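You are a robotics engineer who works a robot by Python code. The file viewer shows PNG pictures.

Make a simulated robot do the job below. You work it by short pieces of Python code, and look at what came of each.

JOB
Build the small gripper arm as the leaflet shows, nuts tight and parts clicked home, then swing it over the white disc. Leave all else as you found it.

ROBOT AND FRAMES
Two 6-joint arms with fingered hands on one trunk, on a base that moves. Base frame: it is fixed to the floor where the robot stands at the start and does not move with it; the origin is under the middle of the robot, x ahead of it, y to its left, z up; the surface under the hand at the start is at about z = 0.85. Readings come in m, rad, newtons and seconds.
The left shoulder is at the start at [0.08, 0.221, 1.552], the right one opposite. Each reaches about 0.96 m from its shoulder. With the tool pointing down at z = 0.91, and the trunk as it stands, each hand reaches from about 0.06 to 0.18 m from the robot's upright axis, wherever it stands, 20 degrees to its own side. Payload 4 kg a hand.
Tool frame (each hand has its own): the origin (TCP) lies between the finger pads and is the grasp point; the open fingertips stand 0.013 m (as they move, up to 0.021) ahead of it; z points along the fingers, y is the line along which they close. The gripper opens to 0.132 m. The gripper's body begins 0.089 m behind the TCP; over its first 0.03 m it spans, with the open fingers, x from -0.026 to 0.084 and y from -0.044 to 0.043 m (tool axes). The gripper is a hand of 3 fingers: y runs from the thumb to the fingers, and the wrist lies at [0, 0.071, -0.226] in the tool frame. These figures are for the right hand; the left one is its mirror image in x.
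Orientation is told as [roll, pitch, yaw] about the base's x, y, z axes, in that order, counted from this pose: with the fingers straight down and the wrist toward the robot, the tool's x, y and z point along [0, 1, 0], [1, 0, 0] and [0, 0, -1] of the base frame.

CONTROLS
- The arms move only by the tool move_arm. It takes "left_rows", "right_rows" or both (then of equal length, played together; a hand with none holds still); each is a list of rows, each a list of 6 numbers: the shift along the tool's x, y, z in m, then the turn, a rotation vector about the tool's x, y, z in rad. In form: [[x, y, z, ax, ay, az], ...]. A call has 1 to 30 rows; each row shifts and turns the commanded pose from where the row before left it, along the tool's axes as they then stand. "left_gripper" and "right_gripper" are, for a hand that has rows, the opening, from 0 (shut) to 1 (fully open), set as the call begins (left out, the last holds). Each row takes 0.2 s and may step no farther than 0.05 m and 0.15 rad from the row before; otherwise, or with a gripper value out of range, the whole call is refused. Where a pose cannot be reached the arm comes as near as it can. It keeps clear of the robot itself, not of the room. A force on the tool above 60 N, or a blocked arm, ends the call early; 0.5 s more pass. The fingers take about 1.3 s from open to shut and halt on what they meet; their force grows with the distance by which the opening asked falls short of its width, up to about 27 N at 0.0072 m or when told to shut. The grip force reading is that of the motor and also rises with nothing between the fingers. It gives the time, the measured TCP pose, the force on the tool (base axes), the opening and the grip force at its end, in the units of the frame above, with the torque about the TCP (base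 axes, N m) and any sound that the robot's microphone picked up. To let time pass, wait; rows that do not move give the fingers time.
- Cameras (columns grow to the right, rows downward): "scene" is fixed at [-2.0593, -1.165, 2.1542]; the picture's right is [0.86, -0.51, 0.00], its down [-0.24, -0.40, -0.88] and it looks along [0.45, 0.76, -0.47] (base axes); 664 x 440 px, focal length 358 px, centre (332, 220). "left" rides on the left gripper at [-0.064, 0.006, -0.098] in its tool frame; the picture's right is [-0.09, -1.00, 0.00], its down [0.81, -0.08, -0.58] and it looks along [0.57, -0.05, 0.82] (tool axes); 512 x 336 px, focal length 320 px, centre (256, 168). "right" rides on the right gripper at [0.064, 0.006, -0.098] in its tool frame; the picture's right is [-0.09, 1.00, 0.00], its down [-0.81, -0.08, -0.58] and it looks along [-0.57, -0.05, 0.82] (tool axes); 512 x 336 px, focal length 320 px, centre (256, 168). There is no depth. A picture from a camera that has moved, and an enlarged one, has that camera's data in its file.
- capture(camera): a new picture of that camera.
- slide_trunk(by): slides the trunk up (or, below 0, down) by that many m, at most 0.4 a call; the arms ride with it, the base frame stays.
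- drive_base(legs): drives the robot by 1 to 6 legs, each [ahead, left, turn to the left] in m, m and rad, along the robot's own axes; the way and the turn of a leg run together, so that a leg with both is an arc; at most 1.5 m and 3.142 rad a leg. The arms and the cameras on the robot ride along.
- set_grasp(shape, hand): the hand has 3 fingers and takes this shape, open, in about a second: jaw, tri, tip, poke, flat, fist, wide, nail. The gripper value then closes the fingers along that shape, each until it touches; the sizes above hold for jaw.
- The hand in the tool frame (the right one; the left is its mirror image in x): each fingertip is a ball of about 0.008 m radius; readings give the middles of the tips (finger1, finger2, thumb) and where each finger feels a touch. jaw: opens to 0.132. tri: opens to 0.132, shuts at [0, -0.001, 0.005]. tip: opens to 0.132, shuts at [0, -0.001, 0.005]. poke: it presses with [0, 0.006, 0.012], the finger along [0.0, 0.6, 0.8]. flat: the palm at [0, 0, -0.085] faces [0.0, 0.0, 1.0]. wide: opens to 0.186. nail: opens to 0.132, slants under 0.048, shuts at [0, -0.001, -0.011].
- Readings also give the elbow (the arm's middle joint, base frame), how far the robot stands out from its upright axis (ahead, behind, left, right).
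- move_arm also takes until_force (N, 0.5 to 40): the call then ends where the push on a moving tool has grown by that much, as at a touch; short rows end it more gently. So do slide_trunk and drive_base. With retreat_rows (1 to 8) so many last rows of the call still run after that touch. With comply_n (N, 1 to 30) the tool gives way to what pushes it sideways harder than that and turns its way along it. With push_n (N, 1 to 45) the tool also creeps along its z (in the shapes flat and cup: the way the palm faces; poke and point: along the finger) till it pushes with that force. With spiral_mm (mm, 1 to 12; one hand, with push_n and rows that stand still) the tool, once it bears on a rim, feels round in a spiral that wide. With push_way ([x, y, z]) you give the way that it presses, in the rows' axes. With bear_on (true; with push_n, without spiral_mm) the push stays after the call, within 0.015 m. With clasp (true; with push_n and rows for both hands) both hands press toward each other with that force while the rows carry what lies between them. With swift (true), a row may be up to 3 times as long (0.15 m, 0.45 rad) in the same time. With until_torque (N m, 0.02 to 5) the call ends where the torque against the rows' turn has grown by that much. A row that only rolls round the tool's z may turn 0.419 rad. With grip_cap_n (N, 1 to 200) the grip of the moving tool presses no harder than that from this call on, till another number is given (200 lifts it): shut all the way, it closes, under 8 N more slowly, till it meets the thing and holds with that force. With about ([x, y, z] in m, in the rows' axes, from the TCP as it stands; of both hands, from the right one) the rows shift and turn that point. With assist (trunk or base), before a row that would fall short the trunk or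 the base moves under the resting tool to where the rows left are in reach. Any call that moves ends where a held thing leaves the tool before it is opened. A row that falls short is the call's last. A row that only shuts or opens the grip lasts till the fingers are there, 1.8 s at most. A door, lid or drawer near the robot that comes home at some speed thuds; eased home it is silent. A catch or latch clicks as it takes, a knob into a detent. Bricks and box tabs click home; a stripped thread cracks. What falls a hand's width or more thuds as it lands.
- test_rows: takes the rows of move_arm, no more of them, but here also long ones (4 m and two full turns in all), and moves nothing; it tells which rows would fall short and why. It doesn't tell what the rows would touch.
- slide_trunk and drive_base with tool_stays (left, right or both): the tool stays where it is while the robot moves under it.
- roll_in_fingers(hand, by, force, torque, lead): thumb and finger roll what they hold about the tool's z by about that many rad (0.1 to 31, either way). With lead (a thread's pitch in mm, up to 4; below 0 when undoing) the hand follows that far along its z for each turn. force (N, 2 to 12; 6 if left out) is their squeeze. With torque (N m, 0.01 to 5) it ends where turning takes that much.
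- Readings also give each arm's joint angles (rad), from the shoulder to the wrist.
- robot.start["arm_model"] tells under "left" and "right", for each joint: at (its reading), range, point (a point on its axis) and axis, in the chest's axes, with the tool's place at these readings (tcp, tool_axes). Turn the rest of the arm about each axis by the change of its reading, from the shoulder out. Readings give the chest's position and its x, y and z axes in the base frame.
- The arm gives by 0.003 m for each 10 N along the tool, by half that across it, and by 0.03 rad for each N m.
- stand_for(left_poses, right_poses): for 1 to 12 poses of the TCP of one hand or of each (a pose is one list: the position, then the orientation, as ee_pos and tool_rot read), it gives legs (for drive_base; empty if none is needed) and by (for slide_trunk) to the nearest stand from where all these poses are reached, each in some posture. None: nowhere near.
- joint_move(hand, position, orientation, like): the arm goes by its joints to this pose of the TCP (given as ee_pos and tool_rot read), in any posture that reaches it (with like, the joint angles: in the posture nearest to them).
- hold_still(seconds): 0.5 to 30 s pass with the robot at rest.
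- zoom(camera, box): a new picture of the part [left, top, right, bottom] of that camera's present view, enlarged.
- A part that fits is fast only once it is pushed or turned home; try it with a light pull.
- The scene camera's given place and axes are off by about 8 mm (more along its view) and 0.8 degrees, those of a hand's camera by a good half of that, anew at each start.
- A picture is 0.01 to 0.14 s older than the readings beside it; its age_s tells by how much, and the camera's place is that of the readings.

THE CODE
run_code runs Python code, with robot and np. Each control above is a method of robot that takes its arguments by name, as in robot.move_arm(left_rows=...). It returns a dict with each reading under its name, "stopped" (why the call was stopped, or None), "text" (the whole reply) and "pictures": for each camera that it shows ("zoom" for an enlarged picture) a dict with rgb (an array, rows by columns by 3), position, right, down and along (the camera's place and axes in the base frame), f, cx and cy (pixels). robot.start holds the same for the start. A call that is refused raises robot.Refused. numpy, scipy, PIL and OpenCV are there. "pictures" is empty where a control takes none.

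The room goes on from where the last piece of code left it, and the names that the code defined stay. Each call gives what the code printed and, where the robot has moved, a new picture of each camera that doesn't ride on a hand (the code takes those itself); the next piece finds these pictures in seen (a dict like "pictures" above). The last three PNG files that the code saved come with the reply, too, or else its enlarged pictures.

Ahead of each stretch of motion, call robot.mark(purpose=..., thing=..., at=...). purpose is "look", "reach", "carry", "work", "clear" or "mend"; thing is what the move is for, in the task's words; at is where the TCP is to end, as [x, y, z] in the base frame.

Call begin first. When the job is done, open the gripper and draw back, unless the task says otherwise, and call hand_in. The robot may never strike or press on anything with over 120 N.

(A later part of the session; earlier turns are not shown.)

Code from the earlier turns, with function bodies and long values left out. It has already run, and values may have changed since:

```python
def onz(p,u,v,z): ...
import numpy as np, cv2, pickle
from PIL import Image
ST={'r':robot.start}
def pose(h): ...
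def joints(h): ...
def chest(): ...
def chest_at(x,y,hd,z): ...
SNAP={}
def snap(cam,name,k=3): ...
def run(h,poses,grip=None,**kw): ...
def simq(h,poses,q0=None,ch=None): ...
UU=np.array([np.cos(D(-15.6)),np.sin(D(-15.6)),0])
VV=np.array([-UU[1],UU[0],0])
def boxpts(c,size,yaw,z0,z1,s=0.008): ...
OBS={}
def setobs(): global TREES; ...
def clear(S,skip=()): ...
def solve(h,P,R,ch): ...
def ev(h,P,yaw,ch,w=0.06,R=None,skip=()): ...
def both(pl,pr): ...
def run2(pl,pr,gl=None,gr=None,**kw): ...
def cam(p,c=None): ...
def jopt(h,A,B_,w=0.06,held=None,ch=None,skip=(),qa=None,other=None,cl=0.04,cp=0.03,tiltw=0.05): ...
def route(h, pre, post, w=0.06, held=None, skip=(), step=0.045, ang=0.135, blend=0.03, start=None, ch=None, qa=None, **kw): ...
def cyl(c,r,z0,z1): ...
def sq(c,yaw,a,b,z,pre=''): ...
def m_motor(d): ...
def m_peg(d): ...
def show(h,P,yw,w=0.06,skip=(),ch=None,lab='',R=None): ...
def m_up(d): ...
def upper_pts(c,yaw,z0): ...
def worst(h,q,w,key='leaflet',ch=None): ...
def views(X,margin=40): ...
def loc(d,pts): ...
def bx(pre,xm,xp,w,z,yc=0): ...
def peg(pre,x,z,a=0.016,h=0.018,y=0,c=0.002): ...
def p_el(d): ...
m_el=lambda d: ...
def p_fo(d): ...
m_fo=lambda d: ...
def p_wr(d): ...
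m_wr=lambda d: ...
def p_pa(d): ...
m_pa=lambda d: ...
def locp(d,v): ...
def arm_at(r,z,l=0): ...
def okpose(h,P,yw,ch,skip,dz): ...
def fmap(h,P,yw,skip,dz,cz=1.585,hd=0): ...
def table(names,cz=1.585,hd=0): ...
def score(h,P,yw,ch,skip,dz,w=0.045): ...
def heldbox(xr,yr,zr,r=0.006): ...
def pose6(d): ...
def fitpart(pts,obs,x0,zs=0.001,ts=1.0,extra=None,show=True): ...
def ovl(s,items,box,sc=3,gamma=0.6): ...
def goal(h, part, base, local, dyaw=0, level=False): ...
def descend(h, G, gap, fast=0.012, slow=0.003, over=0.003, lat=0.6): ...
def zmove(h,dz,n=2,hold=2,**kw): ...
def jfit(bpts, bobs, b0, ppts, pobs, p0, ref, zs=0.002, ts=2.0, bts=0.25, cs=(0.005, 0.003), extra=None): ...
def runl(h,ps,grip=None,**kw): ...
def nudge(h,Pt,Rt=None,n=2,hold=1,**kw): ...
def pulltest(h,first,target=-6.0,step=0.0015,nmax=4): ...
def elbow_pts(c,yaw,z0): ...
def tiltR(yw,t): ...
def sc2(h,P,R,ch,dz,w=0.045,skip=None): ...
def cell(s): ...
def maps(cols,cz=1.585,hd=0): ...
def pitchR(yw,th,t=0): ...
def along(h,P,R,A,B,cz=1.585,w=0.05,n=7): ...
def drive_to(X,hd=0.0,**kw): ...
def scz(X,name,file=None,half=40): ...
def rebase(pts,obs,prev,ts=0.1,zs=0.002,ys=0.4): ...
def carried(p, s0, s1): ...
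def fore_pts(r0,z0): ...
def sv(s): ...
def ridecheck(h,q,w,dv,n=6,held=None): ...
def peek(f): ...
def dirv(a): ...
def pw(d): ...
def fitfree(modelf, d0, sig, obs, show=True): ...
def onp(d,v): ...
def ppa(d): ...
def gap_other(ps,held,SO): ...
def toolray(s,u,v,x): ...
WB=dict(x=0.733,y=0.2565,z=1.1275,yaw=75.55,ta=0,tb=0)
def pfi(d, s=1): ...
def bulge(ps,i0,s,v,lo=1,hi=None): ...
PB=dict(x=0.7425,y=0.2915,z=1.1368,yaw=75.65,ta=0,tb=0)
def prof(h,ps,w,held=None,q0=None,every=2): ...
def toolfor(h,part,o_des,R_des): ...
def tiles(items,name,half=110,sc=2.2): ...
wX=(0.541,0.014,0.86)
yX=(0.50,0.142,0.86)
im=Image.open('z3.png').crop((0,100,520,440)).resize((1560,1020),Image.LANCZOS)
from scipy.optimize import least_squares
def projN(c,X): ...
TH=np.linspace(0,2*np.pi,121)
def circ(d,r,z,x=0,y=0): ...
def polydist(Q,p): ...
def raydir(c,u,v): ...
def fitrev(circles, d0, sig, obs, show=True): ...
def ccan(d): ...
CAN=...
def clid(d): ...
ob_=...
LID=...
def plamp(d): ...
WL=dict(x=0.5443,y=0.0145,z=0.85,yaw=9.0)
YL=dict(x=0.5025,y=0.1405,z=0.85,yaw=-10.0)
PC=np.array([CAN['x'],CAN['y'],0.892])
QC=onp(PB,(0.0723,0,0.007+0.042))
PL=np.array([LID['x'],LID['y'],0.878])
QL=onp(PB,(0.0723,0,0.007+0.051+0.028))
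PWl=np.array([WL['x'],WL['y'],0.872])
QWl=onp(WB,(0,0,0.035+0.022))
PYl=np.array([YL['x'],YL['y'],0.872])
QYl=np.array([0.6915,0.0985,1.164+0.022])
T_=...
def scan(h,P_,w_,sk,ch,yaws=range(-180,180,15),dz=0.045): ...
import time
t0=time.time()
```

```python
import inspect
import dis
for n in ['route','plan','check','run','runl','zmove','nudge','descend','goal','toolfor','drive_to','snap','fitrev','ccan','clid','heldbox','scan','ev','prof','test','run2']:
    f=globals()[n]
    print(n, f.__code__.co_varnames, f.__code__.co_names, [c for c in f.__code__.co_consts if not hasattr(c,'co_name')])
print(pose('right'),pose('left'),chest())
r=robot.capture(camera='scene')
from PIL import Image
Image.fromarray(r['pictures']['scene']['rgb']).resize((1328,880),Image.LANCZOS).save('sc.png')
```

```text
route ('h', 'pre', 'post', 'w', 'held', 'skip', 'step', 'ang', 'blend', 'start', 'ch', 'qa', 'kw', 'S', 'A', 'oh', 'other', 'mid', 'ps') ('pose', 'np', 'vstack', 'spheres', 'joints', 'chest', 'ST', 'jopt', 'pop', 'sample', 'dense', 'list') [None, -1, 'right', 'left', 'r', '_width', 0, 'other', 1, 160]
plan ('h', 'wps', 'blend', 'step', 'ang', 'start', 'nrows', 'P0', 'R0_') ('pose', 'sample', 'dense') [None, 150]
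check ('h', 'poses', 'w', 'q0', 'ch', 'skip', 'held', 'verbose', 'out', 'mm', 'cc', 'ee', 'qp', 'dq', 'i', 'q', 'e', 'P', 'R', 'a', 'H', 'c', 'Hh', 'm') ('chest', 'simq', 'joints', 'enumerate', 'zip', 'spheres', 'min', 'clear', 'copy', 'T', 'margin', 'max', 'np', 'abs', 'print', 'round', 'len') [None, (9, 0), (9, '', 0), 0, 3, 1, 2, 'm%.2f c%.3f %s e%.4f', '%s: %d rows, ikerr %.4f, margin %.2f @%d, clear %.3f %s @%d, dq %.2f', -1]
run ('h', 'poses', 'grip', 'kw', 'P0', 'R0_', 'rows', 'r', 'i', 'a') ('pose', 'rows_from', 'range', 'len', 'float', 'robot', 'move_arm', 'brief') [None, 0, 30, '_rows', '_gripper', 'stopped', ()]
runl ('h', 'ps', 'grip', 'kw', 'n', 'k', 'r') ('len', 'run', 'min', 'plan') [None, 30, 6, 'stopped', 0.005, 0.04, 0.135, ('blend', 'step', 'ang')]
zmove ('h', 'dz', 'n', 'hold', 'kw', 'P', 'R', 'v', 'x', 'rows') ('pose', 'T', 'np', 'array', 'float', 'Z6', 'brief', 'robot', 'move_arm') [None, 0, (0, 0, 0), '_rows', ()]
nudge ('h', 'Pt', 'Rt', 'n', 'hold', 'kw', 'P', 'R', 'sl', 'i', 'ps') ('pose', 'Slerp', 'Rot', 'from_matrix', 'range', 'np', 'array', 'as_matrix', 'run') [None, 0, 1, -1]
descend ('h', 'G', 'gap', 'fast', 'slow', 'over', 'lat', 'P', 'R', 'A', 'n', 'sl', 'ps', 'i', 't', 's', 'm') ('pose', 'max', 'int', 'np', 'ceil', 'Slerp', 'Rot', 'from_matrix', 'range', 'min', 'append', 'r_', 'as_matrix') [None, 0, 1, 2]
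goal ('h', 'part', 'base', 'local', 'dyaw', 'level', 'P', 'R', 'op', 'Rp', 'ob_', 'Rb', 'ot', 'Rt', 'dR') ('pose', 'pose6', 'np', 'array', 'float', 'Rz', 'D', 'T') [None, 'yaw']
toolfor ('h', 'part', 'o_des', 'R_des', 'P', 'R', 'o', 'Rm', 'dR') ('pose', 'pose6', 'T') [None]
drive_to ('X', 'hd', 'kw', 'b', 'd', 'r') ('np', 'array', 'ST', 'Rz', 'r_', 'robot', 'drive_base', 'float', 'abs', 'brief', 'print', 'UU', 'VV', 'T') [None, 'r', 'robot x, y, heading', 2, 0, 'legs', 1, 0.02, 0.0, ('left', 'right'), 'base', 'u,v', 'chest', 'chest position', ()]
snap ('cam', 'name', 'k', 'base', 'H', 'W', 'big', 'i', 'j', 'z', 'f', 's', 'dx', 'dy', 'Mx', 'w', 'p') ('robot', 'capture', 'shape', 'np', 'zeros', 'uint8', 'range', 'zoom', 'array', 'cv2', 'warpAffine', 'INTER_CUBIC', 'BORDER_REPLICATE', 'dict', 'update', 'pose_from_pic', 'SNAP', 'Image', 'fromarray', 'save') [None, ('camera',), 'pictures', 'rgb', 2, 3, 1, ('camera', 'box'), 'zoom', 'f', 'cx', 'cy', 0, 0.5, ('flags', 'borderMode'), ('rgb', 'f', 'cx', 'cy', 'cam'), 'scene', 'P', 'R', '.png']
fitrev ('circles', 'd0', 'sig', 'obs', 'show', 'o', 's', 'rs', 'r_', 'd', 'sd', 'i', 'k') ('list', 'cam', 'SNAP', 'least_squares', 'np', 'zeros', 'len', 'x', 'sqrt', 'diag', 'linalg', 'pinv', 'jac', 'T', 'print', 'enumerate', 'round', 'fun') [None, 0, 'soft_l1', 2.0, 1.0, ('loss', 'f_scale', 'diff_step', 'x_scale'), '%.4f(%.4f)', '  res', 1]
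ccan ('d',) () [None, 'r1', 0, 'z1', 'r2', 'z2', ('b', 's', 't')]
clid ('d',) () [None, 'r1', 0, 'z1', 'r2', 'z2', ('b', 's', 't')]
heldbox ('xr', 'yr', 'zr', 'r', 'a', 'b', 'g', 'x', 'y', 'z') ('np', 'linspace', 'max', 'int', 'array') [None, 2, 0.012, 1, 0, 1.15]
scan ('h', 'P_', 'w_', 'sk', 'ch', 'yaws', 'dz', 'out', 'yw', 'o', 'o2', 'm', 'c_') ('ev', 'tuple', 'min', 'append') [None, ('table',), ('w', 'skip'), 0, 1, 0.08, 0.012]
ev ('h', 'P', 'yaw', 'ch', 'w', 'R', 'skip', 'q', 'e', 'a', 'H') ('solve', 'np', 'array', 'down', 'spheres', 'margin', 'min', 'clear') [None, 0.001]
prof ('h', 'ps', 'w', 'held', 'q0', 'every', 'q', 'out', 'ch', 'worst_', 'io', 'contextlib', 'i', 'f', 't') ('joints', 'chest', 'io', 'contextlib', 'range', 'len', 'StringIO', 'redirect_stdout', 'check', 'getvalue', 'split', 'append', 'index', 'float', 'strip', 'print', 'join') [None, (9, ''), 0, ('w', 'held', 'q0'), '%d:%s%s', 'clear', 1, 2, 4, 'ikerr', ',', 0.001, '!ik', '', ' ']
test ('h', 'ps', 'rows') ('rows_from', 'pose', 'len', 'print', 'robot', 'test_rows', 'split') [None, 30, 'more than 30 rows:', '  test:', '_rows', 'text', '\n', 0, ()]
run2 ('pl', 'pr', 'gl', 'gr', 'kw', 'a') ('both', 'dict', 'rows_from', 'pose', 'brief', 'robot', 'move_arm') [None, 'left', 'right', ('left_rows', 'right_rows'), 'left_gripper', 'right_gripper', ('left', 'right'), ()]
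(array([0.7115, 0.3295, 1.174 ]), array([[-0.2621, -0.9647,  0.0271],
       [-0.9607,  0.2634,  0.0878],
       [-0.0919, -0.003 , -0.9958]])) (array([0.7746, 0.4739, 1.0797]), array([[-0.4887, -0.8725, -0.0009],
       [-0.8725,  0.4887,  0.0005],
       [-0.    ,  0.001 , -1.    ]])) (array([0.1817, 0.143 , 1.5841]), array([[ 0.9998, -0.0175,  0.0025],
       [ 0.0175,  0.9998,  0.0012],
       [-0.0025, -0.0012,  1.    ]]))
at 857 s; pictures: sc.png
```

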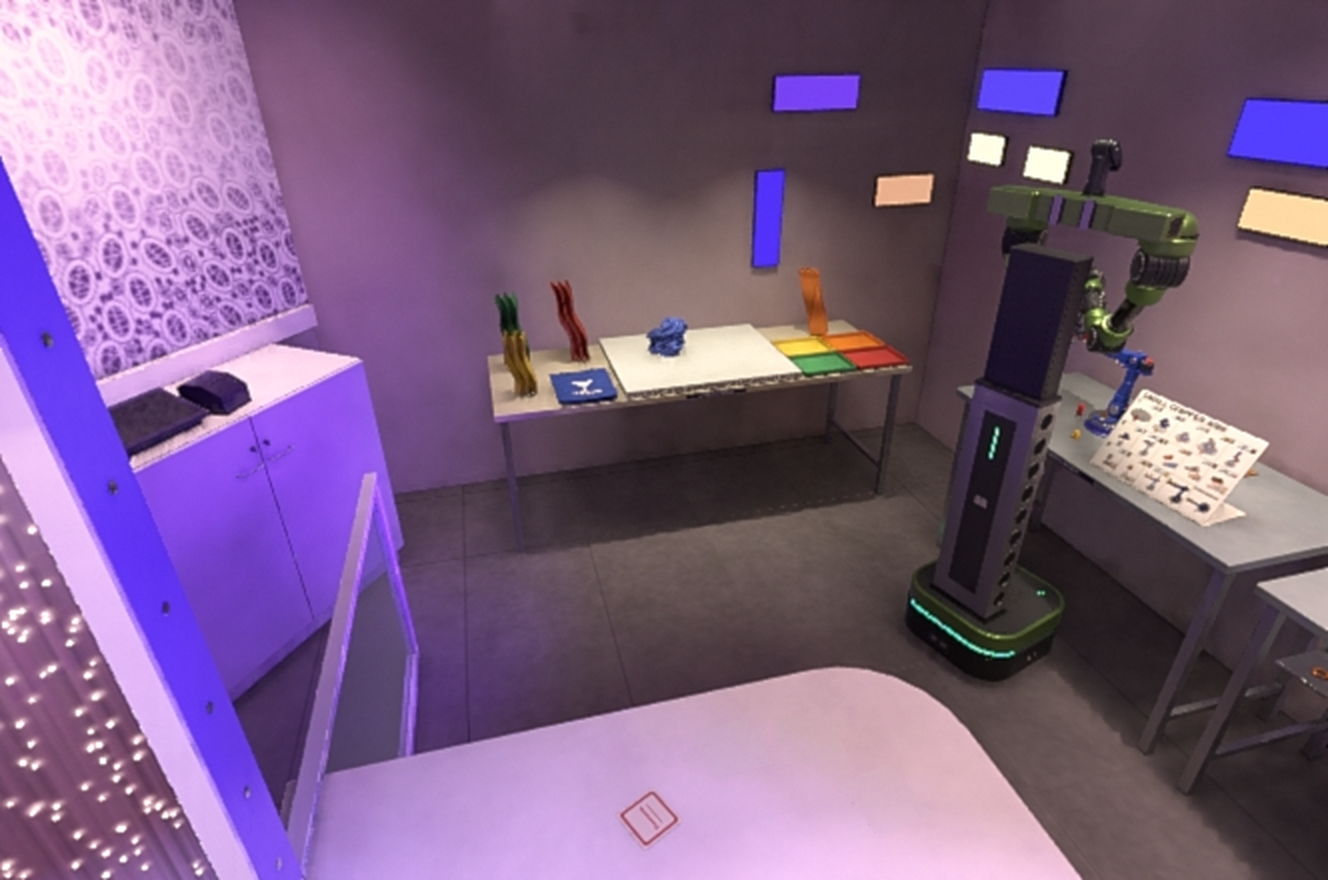

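```python
print(ST['r']['text'])
import time
t=time.time()
def stand(u,v,z=1.584,hd=0.0):
    X=u*UU[:2]+v*VV[:2]
    return chest_at(X[0]+0.003,X[1],hd,z)
print(UU,VV,stand(0.134,0.185))
def rng(l):
    return l
o=scan('right',PC,0.055,('can',),stand(0.28,0.05))
print(o,time.time()-t)
```

```text
clock: 856.7
left_ee_pos: [0.7746, 0.4739, 1.0797]
left_tool_rot: [0.0, -0.001, 2.631]
left_ft_force: [0.5, 0.1, -0.7]
left_moment: [-0.01, 0.0, -0.02]
left_width: 0.132
left_finger_force: 0.0
left_shape: jaw
left_fingertips: [[-0.0115, 0.0741, 0.0052], [0.0117, 0.0746, 0.0052], [0.0005, -0.0745, 0.0037]]
left_joint angles: [0.284, 0.283, 0.0, 1.614, 0.494, -1.396, 2.368]
left_elbow: [0.3883, 0.4055, 1.232]
right_ee_pos: [0.7115, 0.3295, 1.174]
right_tool_rot: [-0.092, 0.003, 2.875]
right_ft_force: [-0.1, -1.9, 3.9]
right_moment: [-0.01, -0.08, 0.02]
right_width: 0.024
right_finger_force: 0.0
right_shape: tip
right_fingertips: [[0.0124, 0.0198, 0.0059], [-0.0126, 0.0198, 0.0049], [0.0, -0.0205, 0.0045]]
right_touch: [-, -, [0.0017, -0.0214, 0.0134]]
right_joint angles: [-0.81, 0.538, 0.0, 1.494, -0.574, -1.585, -2.155]
right_elbow: [0.4145, 0.092, 1.2791]
right joints allow a turn about the tool's z of: [0.698, -0.873]
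trunk travel left (down, up): [-0.837, 0.003]
robot x, y, heading: [0.1783, 0.1423, 0.014]
stands out: [0.681, 0.29, 0.416, 0.32]
chest position: [0.1817, 0.143, 1.5841]
chest axes: [[0.9998, 0.0175, -0.0025], [-0.0175, 0.9998, -0.0012], [0.0025, 0.0012, 1.0]]
heard: snap
stopped in row 5 (right hand): the force on the tool changed by as much as was asked; the commanded pose now lies on the row's line, as far along as the tool got
[ 0.9632 -0.2689  0.    ] [0.2689 0.9632 0.    ] (array([0.1858, 0.1421, 1.584 ]), array([[1., 0., 0.],
       [0., 1., 0.],
       [0., 0., 1.]]))
[(-180, np.float64(0.8476297376292545), np.float64(0.037169331194524605)), (-165, np.float64(0.7367531758982875), np.float64(0.04202426688085038)), (-150, np.float64(0.5785608835372207), np.float64(0.033295963755861094)), (-135, np.float64(0.2474826893622057), np.float64(0.022012924659608597)), (60, np.float64(0.6550301973377126), np.float64(0.028166812298857577)), (75, np.float64(0.789543448931993), np.float64(0.0379310351812351)), (90, np.float64(0.8802118555584375), np.float64(0.041986803352040095)), (105, np.float64(0.5610545773691249), np.float64(0.04848487302723993)), (120, np.float64(0.18322875334902822), np.float64(0.04783815604602721)), (150, np.float64(0.35944257549096337), np.float64(0.03691227013485067)), (165, np.float64(0.7108290743519698), np.float64(0.03542582492460812))] 1.1046674251556396
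at 857 s; pictures: none, as the robot has not moved
```

```python
def fmt(o):
    return ' '.join('%d(%.1f/%d)'%(y if y>=0 else y+360,m,c*1000) for y,m,c in sorted(o,key=lambda a:a[0]%360)) or '-'
oldc=OBS['can']; 
t=time.time()
for u,v in [(0.28,0.12),(0.28,0.08),(0.25,0.08),(0.22,0.04)]:
    ch=stand(u,v)
    print('== stand',u,v)
    print(' can r',fmt(scan('right',PC,0.055,('can',),ch)))
    print(' Qcan r',fmt(scan('right',QC,0.05,('palm2','green2','red2'),ch,yaws=range(90,330,15))))
    print(' lid l',fmt(scan('left',PL,0.045,('lid',),ch,yaws=range(-45,135,15))))
    print(' Qlid l',fmt(scan('left',QL,0.04,('palm2',),ch,yaws=range(45,300,15))))
    print(' wl l',fmt(scan('left',PWl,0.04,('wl',),ch,yaws=range(0,200,15))))
    print(' Qwl l',fmt(scan('left',QWl,0.035,('wrist2',),ch,yaws=range(45,300,15))))
    print(' Qwl r',fmt(scan('right',QWl,0.035,('wrist2',),ch,yaws=range(90,330,15))))
    print(' Qyl l',fmt(scan('left',QYl,0.035,('elbow',),ch,yaws=range(45,300,15))))
    print(time.time()-t)
```

```text
== stand 0.28 0.12
 can r 75(0.5/37) 90(0.6/41) 105(0.4/48) 135(0.1/41) 150(0.5/36) 165(0.6/35) 180(0.4/37)
 Qcan r 150(0.2/59) 165(0.3/54) 180(0.4/46) 195(0.5/39) 210(0.3/34) 255(0.2/33) 270(0.4/31) 285(0.4/31) 300(0.3/34) 315(0.2/40)
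 lid l 15(0.3/56) 30(0.5/45) 45(0.7/32) 60(0.8/22) 75(0.9/12)
 Qlid l -
 wl l 45(0.5/14) 60(0.7/17) 75(0.8/16) 90(0.7/17) 105(0.4/18) 150(0.7/12)
 Qwl l -
 Qwl r -
 Qyl l 120(0.1/20) 135(0.1/20) 180(0.1/20)
6.527484893798828
== stand 0.28 0.08
 can r 60(0.5/28) 75(0.7/37) 90(0.8/41) 105(0.5/48) 120(0.1/48) 150(0.4/36) 165(0.8/35) 180(0.7/37) 195(0.6/42) 210(0.1/33)
 Qcan r 150(0.3/59) 165(0.4/54) 180(0.5/46) 195(0.6/39) 210(0.3/34) 255(0.2/33) 270(0.5/31) 285(0.5/31) 300(0.4/34) 315(0.3/40)
 lid l 0(0.2/45) 15(0.3/37) 30(0.5/26) 45(0.6/17)
 Qlid l 180(0.1/50) 225(0.1/49)
 wl l 45(0.4/14) 60(0.6/17) 75(0.7/16) 90(0.7/17) 105(0.6/18) 120(0.2/15) 150(0.5/12)
 Qwl l -
 Qwl r -
 Qyl l 120(0.1/20) 195(0.1/19)
11.877778053283691
== stand 0.25 0.08
 can r 75(0.4/37) 90(0.6/41) 105(0.6/48) 120(0.2/48) 150(0.4/36) 165(0.6/35) 180(0.5/37)
 Qcan r 165(0.4/54) 180(0.5/46) 195(0.6/39) 210(0.3/34) 255(0.2/33) 270(0.5/31) 285(0.6/31) 300(0.5/34) 315(0.3/40)
 lid l 15(0.3/47) 30(0.5/36) 45(0.6/21)
 Qlid l 165(0.1/50) 225(0.1/49)
 wl l 45(0.4/14) 60(0.5/17) 75(0.7/16) 90(0.7/17) 105(0.7/18) 120(0.3/15) 150(0.4/12)
 Qwl l -
 Qwl r -
 Qyl l 120(0.1/20) 135(0.2/20) 180(0.1/20) 195(0.1/19)
17.245468378067017
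== stand 0.22 0.04
 can r 90(0.5/41) 105(0.6/48) 120(0.3/48) 150(0.3/36) 165(0.6/35) 180(0.5/37)
 Qcan r 195(0.3/39) 210(0.3/34) 255(0.3/33) 270(0.3/31)
 lid l 30(0.4/33) 45(0.6/15)
 Qlid l 165(0.1/50) 180(0.1/50) 225(0.2/49) 240(0.1/49)
 wl l 45(0.3/14) 60(0.4/17) 75(0.6/16) 90(0.8/17) 105(0.8/18) 120(0.5/15) 150(0.1/12)
 Qwl l -
 Qwl r -
 Qyl l 120(0.1/20) 135(0.2/20) 195(0.2/19) 210(0.1/19)
23.377687454223633
at 857 s; pictures: none, as the robot has not moved
```

```python
Pl,Rl=pose('left'); Pr,Rr=pose('right')
for f in [0,0.25,0.5,0.75,1.0]:
    u=0.134+f*(0.27-0.134); v=0.185+f*(0.11-0.185)
    ch=stand(u,v)
    o=ev('left',Pl,150.7,ch,w=0.132)
    print(round(u,3),round(v,3),o[0],o[1],np.round(o[2],2))
dv=(0.27-0.134)*UU+(0.11-0.185)*VV
print(dv)
print(ridecheck('left',joints('left'),0.132,dv))
dis.dis(ridecheck)
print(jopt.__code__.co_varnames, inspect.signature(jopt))
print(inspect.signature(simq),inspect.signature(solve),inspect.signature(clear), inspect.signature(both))
```

```text
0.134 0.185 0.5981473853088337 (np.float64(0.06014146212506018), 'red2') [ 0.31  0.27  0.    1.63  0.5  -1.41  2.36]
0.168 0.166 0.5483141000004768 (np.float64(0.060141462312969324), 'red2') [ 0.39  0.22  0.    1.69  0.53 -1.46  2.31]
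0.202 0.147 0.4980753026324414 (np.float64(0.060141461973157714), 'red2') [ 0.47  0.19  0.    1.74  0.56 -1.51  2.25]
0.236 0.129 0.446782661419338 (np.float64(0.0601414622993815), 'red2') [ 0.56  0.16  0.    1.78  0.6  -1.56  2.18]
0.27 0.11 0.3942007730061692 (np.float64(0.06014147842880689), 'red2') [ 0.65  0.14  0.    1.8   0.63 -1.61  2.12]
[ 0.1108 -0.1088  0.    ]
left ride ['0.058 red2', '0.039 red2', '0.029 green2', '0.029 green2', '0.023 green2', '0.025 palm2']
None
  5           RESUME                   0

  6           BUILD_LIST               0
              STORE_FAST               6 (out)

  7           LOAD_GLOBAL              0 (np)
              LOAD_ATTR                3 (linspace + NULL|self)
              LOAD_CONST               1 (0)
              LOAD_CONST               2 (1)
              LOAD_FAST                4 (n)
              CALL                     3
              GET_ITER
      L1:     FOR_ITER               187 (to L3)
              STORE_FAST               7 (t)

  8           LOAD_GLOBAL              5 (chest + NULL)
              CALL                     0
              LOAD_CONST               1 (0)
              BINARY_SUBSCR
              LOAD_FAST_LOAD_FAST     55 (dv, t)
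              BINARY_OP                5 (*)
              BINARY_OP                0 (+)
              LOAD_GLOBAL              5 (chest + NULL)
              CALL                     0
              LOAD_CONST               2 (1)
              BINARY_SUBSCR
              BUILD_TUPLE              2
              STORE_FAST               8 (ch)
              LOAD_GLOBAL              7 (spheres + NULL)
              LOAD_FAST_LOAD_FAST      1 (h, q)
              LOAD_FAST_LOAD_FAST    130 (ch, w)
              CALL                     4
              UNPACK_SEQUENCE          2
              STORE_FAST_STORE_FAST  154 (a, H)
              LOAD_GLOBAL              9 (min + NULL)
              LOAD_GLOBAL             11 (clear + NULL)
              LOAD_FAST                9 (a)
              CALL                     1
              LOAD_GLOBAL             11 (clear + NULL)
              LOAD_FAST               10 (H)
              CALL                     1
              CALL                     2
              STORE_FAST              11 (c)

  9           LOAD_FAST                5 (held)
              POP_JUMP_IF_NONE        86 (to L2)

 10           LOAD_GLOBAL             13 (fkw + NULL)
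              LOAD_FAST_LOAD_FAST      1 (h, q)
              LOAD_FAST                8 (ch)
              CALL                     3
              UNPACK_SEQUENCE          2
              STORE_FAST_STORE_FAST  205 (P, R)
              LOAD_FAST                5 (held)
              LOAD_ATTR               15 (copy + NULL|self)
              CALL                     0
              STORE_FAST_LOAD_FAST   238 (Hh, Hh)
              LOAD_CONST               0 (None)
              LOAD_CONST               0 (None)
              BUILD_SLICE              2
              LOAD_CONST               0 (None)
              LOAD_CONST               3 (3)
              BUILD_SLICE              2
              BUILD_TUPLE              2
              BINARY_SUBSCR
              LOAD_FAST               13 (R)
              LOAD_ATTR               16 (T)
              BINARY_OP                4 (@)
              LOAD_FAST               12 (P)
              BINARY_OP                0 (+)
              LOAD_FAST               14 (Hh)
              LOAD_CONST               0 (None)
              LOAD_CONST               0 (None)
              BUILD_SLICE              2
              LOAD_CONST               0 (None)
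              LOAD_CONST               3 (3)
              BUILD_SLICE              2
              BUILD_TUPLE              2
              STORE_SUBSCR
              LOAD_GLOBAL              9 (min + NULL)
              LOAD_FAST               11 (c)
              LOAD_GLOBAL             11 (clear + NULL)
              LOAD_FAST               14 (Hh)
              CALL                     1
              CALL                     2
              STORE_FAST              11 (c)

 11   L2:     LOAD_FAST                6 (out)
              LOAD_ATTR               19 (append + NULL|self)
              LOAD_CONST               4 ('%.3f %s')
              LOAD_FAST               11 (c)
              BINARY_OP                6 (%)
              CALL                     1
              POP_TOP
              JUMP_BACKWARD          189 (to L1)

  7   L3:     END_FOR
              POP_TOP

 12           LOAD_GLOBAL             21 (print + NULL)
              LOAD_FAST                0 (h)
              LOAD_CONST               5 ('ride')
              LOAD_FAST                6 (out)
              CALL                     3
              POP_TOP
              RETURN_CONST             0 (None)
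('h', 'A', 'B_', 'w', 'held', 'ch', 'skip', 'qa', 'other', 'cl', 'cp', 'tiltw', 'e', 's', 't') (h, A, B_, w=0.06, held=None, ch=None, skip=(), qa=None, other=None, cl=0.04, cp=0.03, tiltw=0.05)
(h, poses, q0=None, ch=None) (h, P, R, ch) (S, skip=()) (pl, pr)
at 857 s; pictures: none, as the robot has not moved
```

```python
import io,contextlib
def dd(f):
    s=[]
    for i in dis.get_instructions(f):
        if i.opname in('RESUME','PRECALL','PUSH_NULL','CACHE','COPY_FREE_VARS'): continue
        a=i.argrepr
        s.append((i.opname.replace('LOAD_','').replace('STORE_','=').replace('BINARY_','').replace('FAST','').replace('GLOBAL','').replace('CONST','').replace('DEREF','')+':'+a).strip(':'))
    print(f.__name__,' '.join(s))
dd(route); dd(run2); dd(both); dd(drive_to); dd(fitrev); dd(descend)
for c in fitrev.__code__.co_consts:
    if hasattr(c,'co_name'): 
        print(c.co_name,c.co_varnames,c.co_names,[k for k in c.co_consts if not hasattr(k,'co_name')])
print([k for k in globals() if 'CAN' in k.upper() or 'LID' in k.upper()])
print(CAN,LID,WL,YL)
```

```text
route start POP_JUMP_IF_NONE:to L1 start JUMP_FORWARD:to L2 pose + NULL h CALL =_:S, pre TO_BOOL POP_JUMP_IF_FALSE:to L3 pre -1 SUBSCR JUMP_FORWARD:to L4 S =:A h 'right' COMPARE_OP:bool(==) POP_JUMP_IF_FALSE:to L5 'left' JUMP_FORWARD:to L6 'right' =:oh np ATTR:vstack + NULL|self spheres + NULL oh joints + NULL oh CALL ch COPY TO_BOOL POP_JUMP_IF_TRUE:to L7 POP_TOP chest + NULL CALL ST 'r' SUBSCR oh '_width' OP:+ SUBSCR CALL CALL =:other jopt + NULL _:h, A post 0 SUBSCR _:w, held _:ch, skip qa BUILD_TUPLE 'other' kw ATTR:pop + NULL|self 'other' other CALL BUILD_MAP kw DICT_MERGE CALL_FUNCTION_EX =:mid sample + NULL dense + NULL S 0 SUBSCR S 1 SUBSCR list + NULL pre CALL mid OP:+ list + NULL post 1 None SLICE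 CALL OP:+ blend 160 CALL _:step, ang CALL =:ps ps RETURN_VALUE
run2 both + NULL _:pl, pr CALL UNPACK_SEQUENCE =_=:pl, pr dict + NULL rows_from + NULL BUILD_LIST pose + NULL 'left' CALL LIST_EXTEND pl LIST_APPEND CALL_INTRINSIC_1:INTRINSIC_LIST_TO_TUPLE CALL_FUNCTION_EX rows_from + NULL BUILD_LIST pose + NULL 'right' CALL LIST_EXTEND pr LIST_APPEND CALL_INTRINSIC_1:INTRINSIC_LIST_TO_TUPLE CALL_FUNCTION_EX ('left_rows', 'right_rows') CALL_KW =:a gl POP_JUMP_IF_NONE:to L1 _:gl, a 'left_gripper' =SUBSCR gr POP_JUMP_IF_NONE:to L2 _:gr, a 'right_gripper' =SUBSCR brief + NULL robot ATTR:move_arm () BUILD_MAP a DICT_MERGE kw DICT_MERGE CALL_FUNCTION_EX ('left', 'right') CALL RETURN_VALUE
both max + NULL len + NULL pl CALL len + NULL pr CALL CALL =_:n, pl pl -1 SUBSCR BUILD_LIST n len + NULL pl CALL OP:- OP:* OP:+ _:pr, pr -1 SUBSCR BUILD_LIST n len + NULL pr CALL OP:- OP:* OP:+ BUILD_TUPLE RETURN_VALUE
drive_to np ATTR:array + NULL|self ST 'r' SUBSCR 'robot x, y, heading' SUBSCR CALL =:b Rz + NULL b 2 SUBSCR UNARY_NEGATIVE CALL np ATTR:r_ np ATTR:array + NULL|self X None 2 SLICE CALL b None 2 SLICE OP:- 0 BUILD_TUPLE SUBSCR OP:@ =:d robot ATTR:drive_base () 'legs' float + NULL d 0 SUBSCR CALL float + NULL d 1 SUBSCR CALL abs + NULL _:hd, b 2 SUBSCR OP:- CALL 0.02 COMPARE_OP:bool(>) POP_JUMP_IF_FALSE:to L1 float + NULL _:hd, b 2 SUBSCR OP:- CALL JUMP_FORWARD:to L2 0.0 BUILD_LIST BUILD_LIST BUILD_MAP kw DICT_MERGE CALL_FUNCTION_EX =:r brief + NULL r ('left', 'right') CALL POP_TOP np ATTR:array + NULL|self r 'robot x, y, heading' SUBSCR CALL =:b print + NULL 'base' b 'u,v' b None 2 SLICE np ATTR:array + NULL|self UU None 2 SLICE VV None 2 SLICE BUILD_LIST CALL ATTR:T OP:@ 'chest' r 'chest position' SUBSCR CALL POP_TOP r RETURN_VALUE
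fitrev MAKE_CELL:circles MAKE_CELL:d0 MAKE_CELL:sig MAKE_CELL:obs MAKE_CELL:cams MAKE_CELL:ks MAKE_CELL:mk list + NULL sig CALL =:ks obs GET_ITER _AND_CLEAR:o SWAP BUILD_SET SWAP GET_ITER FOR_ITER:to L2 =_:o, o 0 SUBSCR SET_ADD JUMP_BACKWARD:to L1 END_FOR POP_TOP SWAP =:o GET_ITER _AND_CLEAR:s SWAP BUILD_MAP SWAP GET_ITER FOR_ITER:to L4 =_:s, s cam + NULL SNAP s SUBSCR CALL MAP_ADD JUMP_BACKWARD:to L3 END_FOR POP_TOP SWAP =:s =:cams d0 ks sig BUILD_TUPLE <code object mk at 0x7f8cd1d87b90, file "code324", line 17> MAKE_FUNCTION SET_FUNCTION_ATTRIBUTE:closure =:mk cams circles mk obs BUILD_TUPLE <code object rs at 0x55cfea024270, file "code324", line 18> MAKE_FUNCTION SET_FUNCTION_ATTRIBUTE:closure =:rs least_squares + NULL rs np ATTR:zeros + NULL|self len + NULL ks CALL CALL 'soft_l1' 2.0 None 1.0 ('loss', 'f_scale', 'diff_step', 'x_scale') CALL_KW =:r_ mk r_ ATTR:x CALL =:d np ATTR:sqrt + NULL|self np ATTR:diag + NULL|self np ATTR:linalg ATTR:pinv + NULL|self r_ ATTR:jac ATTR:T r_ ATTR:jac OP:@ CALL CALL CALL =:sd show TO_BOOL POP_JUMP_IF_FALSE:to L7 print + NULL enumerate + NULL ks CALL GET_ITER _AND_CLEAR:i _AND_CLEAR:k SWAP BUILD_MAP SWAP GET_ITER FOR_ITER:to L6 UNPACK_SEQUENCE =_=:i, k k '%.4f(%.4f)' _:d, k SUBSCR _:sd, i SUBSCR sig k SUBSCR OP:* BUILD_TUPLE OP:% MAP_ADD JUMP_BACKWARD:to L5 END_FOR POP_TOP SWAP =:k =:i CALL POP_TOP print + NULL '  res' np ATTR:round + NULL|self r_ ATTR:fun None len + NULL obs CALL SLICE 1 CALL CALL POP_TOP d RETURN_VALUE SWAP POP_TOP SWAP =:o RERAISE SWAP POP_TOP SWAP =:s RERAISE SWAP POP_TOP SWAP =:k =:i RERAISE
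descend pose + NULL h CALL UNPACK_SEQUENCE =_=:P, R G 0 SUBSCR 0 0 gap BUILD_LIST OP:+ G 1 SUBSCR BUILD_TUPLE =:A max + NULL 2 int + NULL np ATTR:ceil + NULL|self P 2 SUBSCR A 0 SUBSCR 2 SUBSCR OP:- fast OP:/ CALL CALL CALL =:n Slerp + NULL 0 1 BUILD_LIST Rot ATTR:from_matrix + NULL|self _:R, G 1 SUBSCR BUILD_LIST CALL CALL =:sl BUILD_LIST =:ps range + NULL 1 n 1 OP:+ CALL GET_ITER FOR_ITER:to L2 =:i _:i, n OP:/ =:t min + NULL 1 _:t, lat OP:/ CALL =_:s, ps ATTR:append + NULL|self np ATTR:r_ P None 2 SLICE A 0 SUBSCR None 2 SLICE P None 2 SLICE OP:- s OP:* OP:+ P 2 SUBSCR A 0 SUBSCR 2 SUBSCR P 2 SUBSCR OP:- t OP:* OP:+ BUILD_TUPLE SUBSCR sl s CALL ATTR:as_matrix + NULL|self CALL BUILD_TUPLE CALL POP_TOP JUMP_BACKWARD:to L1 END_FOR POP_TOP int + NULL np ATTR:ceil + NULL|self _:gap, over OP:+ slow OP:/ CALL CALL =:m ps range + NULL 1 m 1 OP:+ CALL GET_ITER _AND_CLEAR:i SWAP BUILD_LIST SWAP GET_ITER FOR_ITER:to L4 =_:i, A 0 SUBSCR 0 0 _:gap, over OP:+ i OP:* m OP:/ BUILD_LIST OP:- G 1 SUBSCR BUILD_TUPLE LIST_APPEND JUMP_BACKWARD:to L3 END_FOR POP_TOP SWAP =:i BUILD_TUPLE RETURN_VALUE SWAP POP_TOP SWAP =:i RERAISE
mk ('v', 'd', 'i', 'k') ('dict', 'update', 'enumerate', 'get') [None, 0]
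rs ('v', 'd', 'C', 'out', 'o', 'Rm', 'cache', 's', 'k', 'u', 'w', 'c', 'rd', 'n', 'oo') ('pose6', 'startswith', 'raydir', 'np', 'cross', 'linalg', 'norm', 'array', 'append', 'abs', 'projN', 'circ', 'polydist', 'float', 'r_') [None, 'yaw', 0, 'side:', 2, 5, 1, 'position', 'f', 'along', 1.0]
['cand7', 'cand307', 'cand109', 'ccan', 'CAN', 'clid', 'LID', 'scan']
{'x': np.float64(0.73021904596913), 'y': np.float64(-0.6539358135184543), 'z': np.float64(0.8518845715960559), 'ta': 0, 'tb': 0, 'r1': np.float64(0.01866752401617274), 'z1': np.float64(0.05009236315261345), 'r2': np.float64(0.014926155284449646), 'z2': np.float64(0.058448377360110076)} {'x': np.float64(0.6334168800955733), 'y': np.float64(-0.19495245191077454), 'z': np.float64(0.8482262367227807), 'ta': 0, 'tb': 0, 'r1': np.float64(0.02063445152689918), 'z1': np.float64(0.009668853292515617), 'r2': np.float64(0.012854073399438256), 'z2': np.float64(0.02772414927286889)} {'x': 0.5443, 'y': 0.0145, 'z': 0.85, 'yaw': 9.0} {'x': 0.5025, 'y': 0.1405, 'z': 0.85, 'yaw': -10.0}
at 857 s; pictures: none, as the robot has not moved
```

```python
import os
print(os.getcwd()); fs=sorted(os.listdir('.'),key=os.path.getmtime); print(fs[:120]); print(list(SNAP.keys()))
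```

```text
/workdir/runs/start0
['now.json', 'printed.txt', 'l0.png', 'r0.png', 'z1.png', 'z2.png', 'z3.png', 'lib1.py', 'lib2.py', 'R0.png', 'L0.png', 'L1.png', 'lib3.py', 'lib4.py', 'lib5.py', 'R1.png', 'L2.png', 'lib6.py', 'R2.png', 'R3.png', 'lib8.py', 'R4.png', 'R5.png', 'L3.png', 'lib7.py', 'R6.png', 'L4.png', 'R7.png', 'R8.png', 'R9.png', 'R10.png', 'lib9.py', 'R11.png', 'R12.png', 'R13.png', 'R14.png', 'R15.png', 'L5.png', 'L6.png', 'c.png', 'R16.png', 'L7.png', 'R17.png', 'R18.png', 'R19.png', 'R20.png', 'R21.png', 'R22.png', 'R23.png', 'L8.png', 'R24.png', 'L9.png', 'L10.png', 'R25.png', 'R26.png', 'R27.png', 'R28.png', 'R29.png', 'S1.png', 'R30.png', 'R31.png', 'L11.png', 'z0.png', 'R32.png', 'R33.png', 'L12.png', 'R34.png', 'R35.png', 'R36.png', 'R37.png', 'S2.png', 'R38.png', 'S3.png', 'R39.png', 'R40.png', 'R41.png', 'R42.png', 'R43.png', 'R44.png', 'R45.png', 'R46.png', 'R47.png', 'R48.png', 'R49.png', 'R50.png', 'R51.png', 'R52.png', 'R53.png', 'R54.png', 'R55.png', 'R56.png', 'R57.png', 'R58.png', 'Z58a.png', 'R59.png', 'R60.png', 'R61.png', 'R62.png', 'R63.png', 'S4.png', 'R64.png', 'Z65.png', 'R65.png', 'R66.png', 'R67.png', 'R68.png', 'R69.png', 'R70.png', 'R71.png', 'R72.png', 'Z72.png', 'S5.png', 'R73.png', 'R74.png', 'R75.png', 'R76.png', 'R77.png', 'R78.png', 'R79.png', 'Z79.png']
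['R0', 'L0', 'L1', 'R1', 'L2', 'Su', 'St', 'Sh', 'S0', 'SL', 'R2', 'R3', 'R4', 'R5', 'L3', 'R6', 'L4', 't1', 't2', 'R7', 'R8', 'R9', 'R10', 'R11', 't0', 'R12', 'R13', 'R14', 'R15', 'L5', 'L6', 'R16', 'L7', 'R17', 'R18', 'R19', 'R20', 'R21', 'R22', 'R23', 'L8', 'R24', 'L9', 'L10', 'R25', 'R26', 'R27', 'R28', 'R29', 'S1', 'R30', 'R31', 'L11', 'R32', 'R33', 'L12', 'R34', 'R35', 'R36', 'R37', 'S2', 'R38', 'S3', 'R39', 'R40', 'R41', 'R42', 'R43', 'R44', 'R45', 'R46', 'R47', 'R48', 'R49', 'R50', 'R51', 'R52', 'R53', 'R54', 'R55', 'R56', 'R57', 'R58', 'Z58a', 'R59', 'R60', 'R61', 'R62', 'R63', 'S4', 'R64', 'Z65', 'R65', 'R66', 'R67', 'R68', 'R69', 'R70', 'R71', 'R72', 'Z72', 'S5', 'R73', 'R74', 'R75', 'R76', 'R77', 'R78', 'R79', 'Z79', 'R80', 'R81', 'R82', 'R83']
at 857 s; pictures: none, as the robot has not moved
```

```python
z=robot.zoom(camera='scene',box=[540,185,650,265])
im=Image.fromarray(z['pictures']['zoom']['rgb']); print(im.size)
im.resize((im.size[0]*2,im.size[1]*2),Image.LANCZOS).save('lf.png')
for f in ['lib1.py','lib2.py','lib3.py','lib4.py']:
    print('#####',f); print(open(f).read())
```

```text
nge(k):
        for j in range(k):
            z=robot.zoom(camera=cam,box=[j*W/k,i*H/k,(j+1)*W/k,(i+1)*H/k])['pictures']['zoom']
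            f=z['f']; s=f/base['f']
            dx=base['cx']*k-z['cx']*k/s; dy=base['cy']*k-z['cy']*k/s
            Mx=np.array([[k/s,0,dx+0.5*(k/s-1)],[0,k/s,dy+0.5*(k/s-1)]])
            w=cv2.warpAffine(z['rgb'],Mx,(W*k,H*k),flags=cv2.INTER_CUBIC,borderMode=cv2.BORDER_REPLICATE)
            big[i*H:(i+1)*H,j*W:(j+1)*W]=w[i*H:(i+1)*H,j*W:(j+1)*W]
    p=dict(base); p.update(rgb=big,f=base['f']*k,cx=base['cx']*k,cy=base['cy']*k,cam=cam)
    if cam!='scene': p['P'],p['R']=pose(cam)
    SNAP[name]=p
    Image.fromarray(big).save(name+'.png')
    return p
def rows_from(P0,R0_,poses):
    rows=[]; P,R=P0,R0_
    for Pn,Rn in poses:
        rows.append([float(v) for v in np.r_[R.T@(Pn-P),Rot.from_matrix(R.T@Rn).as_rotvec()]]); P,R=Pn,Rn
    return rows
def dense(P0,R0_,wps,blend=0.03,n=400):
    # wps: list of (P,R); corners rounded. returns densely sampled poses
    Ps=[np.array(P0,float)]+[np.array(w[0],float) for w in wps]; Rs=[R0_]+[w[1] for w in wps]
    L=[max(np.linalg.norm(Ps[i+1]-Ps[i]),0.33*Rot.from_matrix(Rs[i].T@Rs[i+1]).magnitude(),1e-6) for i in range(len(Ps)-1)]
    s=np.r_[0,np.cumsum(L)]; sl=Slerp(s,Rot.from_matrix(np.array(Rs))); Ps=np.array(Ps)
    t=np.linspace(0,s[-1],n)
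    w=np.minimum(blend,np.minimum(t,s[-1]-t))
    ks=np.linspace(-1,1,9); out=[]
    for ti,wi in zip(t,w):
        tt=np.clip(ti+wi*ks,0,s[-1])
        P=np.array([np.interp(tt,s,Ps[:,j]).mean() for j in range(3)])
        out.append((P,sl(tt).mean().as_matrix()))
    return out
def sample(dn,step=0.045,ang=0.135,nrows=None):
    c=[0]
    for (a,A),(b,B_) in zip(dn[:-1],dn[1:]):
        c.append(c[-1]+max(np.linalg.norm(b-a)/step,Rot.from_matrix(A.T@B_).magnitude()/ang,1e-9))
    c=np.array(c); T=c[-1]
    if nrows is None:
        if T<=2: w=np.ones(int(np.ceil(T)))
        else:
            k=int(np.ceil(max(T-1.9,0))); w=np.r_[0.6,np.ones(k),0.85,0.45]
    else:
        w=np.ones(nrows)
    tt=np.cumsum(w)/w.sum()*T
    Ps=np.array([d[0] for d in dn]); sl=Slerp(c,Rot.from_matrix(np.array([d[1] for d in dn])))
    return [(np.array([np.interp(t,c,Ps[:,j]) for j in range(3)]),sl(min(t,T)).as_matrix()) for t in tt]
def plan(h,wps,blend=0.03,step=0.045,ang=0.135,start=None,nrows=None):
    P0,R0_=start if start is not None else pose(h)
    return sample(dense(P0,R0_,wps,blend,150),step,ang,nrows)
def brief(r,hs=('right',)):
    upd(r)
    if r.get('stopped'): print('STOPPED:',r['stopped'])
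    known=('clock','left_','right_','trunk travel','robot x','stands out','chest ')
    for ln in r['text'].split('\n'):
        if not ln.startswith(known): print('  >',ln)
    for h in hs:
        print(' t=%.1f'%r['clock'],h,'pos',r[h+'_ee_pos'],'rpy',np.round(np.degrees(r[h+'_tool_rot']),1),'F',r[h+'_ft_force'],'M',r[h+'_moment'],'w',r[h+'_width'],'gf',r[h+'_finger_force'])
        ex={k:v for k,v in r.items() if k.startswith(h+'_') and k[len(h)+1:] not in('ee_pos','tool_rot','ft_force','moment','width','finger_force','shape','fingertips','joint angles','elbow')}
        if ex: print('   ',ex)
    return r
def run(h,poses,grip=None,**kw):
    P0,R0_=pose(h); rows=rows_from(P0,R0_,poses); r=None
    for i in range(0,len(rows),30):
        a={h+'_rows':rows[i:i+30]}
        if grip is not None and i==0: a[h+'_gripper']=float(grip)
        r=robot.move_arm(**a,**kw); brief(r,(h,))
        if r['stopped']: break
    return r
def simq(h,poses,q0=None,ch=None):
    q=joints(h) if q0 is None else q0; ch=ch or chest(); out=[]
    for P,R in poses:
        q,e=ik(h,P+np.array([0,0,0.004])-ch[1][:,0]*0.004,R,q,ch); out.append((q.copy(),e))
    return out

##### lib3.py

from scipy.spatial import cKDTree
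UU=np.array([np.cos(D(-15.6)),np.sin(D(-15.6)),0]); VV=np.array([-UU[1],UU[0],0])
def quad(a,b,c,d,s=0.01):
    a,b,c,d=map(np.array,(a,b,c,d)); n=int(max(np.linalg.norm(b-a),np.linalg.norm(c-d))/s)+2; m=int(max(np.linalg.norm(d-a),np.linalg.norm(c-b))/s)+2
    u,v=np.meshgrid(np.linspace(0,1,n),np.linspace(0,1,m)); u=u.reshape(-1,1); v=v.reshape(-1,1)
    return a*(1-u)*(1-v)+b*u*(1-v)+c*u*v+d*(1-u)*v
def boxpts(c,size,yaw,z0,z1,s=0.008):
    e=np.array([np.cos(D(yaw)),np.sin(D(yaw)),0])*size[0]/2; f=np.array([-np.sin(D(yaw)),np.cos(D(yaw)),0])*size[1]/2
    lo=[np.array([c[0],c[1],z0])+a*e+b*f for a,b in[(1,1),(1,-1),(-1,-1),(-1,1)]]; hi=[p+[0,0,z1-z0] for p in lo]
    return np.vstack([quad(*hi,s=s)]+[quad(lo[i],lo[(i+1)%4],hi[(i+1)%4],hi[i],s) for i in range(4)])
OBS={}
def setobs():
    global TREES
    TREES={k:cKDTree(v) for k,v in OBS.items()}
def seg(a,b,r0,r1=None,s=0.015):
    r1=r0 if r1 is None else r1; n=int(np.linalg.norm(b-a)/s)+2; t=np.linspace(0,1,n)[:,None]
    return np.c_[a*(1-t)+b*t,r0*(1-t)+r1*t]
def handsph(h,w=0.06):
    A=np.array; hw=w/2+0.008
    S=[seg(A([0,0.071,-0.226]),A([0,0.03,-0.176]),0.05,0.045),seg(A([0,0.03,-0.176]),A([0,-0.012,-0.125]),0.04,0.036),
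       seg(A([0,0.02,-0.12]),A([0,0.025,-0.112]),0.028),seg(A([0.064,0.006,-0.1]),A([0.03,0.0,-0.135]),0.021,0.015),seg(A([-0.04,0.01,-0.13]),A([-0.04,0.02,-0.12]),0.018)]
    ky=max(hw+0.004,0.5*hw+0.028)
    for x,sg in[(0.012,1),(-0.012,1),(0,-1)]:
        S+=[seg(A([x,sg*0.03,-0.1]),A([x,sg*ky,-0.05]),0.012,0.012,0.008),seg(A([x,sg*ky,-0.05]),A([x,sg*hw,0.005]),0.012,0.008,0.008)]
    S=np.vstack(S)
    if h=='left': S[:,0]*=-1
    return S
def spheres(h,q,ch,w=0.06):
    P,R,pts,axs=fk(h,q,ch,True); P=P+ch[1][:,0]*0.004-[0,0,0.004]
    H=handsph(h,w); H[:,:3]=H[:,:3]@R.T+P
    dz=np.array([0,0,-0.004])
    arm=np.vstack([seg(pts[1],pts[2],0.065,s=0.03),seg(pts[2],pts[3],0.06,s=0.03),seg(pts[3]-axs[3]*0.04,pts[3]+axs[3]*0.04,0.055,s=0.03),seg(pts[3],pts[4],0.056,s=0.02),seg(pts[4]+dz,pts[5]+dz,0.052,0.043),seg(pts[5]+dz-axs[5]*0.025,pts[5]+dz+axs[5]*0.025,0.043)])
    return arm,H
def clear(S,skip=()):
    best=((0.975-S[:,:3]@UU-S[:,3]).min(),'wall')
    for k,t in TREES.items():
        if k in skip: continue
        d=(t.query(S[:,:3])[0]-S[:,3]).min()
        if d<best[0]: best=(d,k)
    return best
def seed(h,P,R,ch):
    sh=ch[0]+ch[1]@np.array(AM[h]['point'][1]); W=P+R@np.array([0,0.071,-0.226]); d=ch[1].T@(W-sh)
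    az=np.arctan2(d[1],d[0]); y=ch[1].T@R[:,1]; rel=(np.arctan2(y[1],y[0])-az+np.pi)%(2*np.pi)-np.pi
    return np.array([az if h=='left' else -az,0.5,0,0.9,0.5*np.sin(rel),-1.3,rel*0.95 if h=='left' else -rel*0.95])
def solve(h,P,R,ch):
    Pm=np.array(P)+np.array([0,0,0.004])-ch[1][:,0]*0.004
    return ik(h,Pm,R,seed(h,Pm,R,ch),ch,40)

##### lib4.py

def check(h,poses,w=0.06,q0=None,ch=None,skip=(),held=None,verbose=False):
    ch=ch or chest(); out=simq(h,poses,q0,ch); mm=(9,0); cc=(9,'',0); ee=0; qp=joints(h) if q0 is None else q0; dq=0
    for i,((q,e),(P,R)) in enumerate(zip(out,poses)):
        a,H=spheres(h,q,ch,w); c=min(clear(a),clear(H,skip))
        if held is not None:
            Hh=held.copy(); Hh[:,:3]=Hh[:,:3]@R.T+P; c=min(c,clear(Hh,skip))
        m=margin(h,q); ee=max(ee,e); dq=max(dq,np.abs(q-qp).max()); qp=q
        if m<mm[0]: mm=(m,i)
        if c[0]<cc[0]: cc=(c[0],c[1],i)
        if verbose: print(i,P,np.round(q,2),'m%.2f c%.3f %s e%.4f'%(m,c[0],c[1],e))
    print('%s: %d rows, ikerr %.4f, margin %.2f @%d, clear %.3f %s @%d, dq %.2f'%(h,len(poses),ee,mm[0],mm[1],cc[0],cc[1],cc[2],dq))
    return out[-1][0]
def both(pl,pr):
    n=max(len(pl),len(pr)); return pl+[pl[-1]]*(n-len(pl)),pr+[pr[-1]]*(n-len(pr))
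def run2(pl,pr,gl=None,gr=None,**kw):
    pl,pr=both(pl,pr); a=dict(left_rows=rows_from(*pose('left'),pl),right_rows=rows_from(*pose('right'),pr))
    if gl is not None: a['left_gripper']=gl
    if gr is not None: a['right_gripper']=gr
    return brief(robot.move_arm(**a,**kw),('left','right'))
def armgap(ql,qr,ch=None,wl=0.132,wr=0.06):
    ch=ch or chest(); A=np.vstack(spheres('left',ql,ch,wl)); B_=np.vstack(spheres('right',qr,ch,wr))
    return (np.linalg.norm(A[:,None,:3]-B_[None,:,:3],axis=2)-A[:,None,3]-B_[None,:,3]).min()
at 857 s; pictures: lf.png
```

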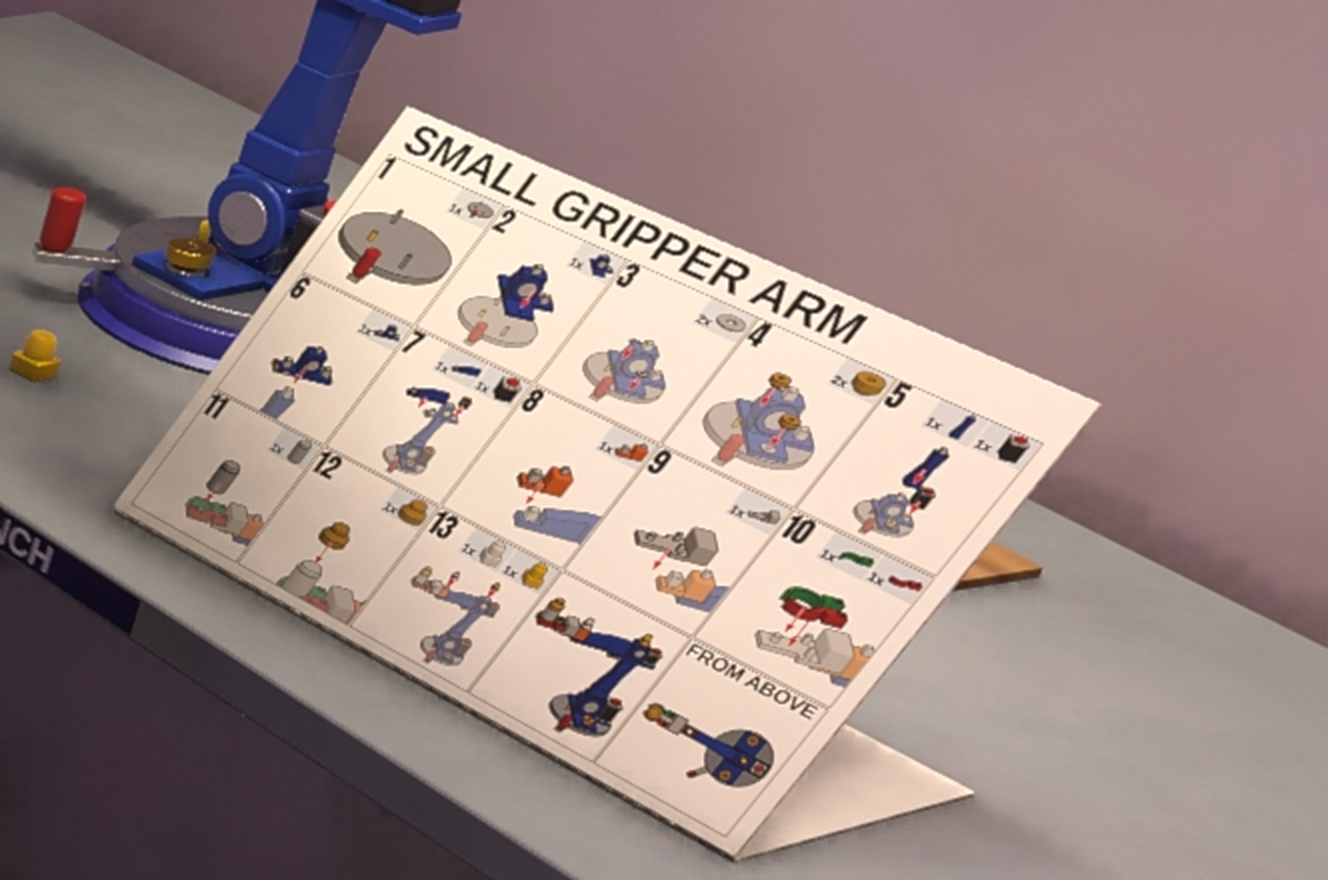

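```python
P,R=pose('right')
robot.mark(purpose='clear',thing='red finger',at=[float(P[0]),float(P[1]),float(P[2]+0.05)])
r=run('right',[(P+[0,0,d],R) for d in (0.008,0.022,0.04,0.05)])
dv=(0.27-0.134)*UU+(0.11-0.185)*VV
ridecheck('right',joints('right'),0.025,dv)
s=snap('right','R84')
Image.fromarray(s['rgb']).save('v.png')
```

```text
> right joints allow a turn about the tool's z of: [0.524, -0.873]
 t=858.2 right pos [0.7113, 0.3277, 1.2206] rpy [ -5.3   0.1 164.7] F [0.0, 0.2, 0.8] M [-0.01, -0.01, 0.01] w 0.0241 gf 0.2
right ride ['0.038 palm2', '0.035 palm2', '0.032 wrist2', '0.033 wrist2', '0.042 palm2', '0.062 palm2']
at 858 s; pictures: scene, R84.png, v.png
```

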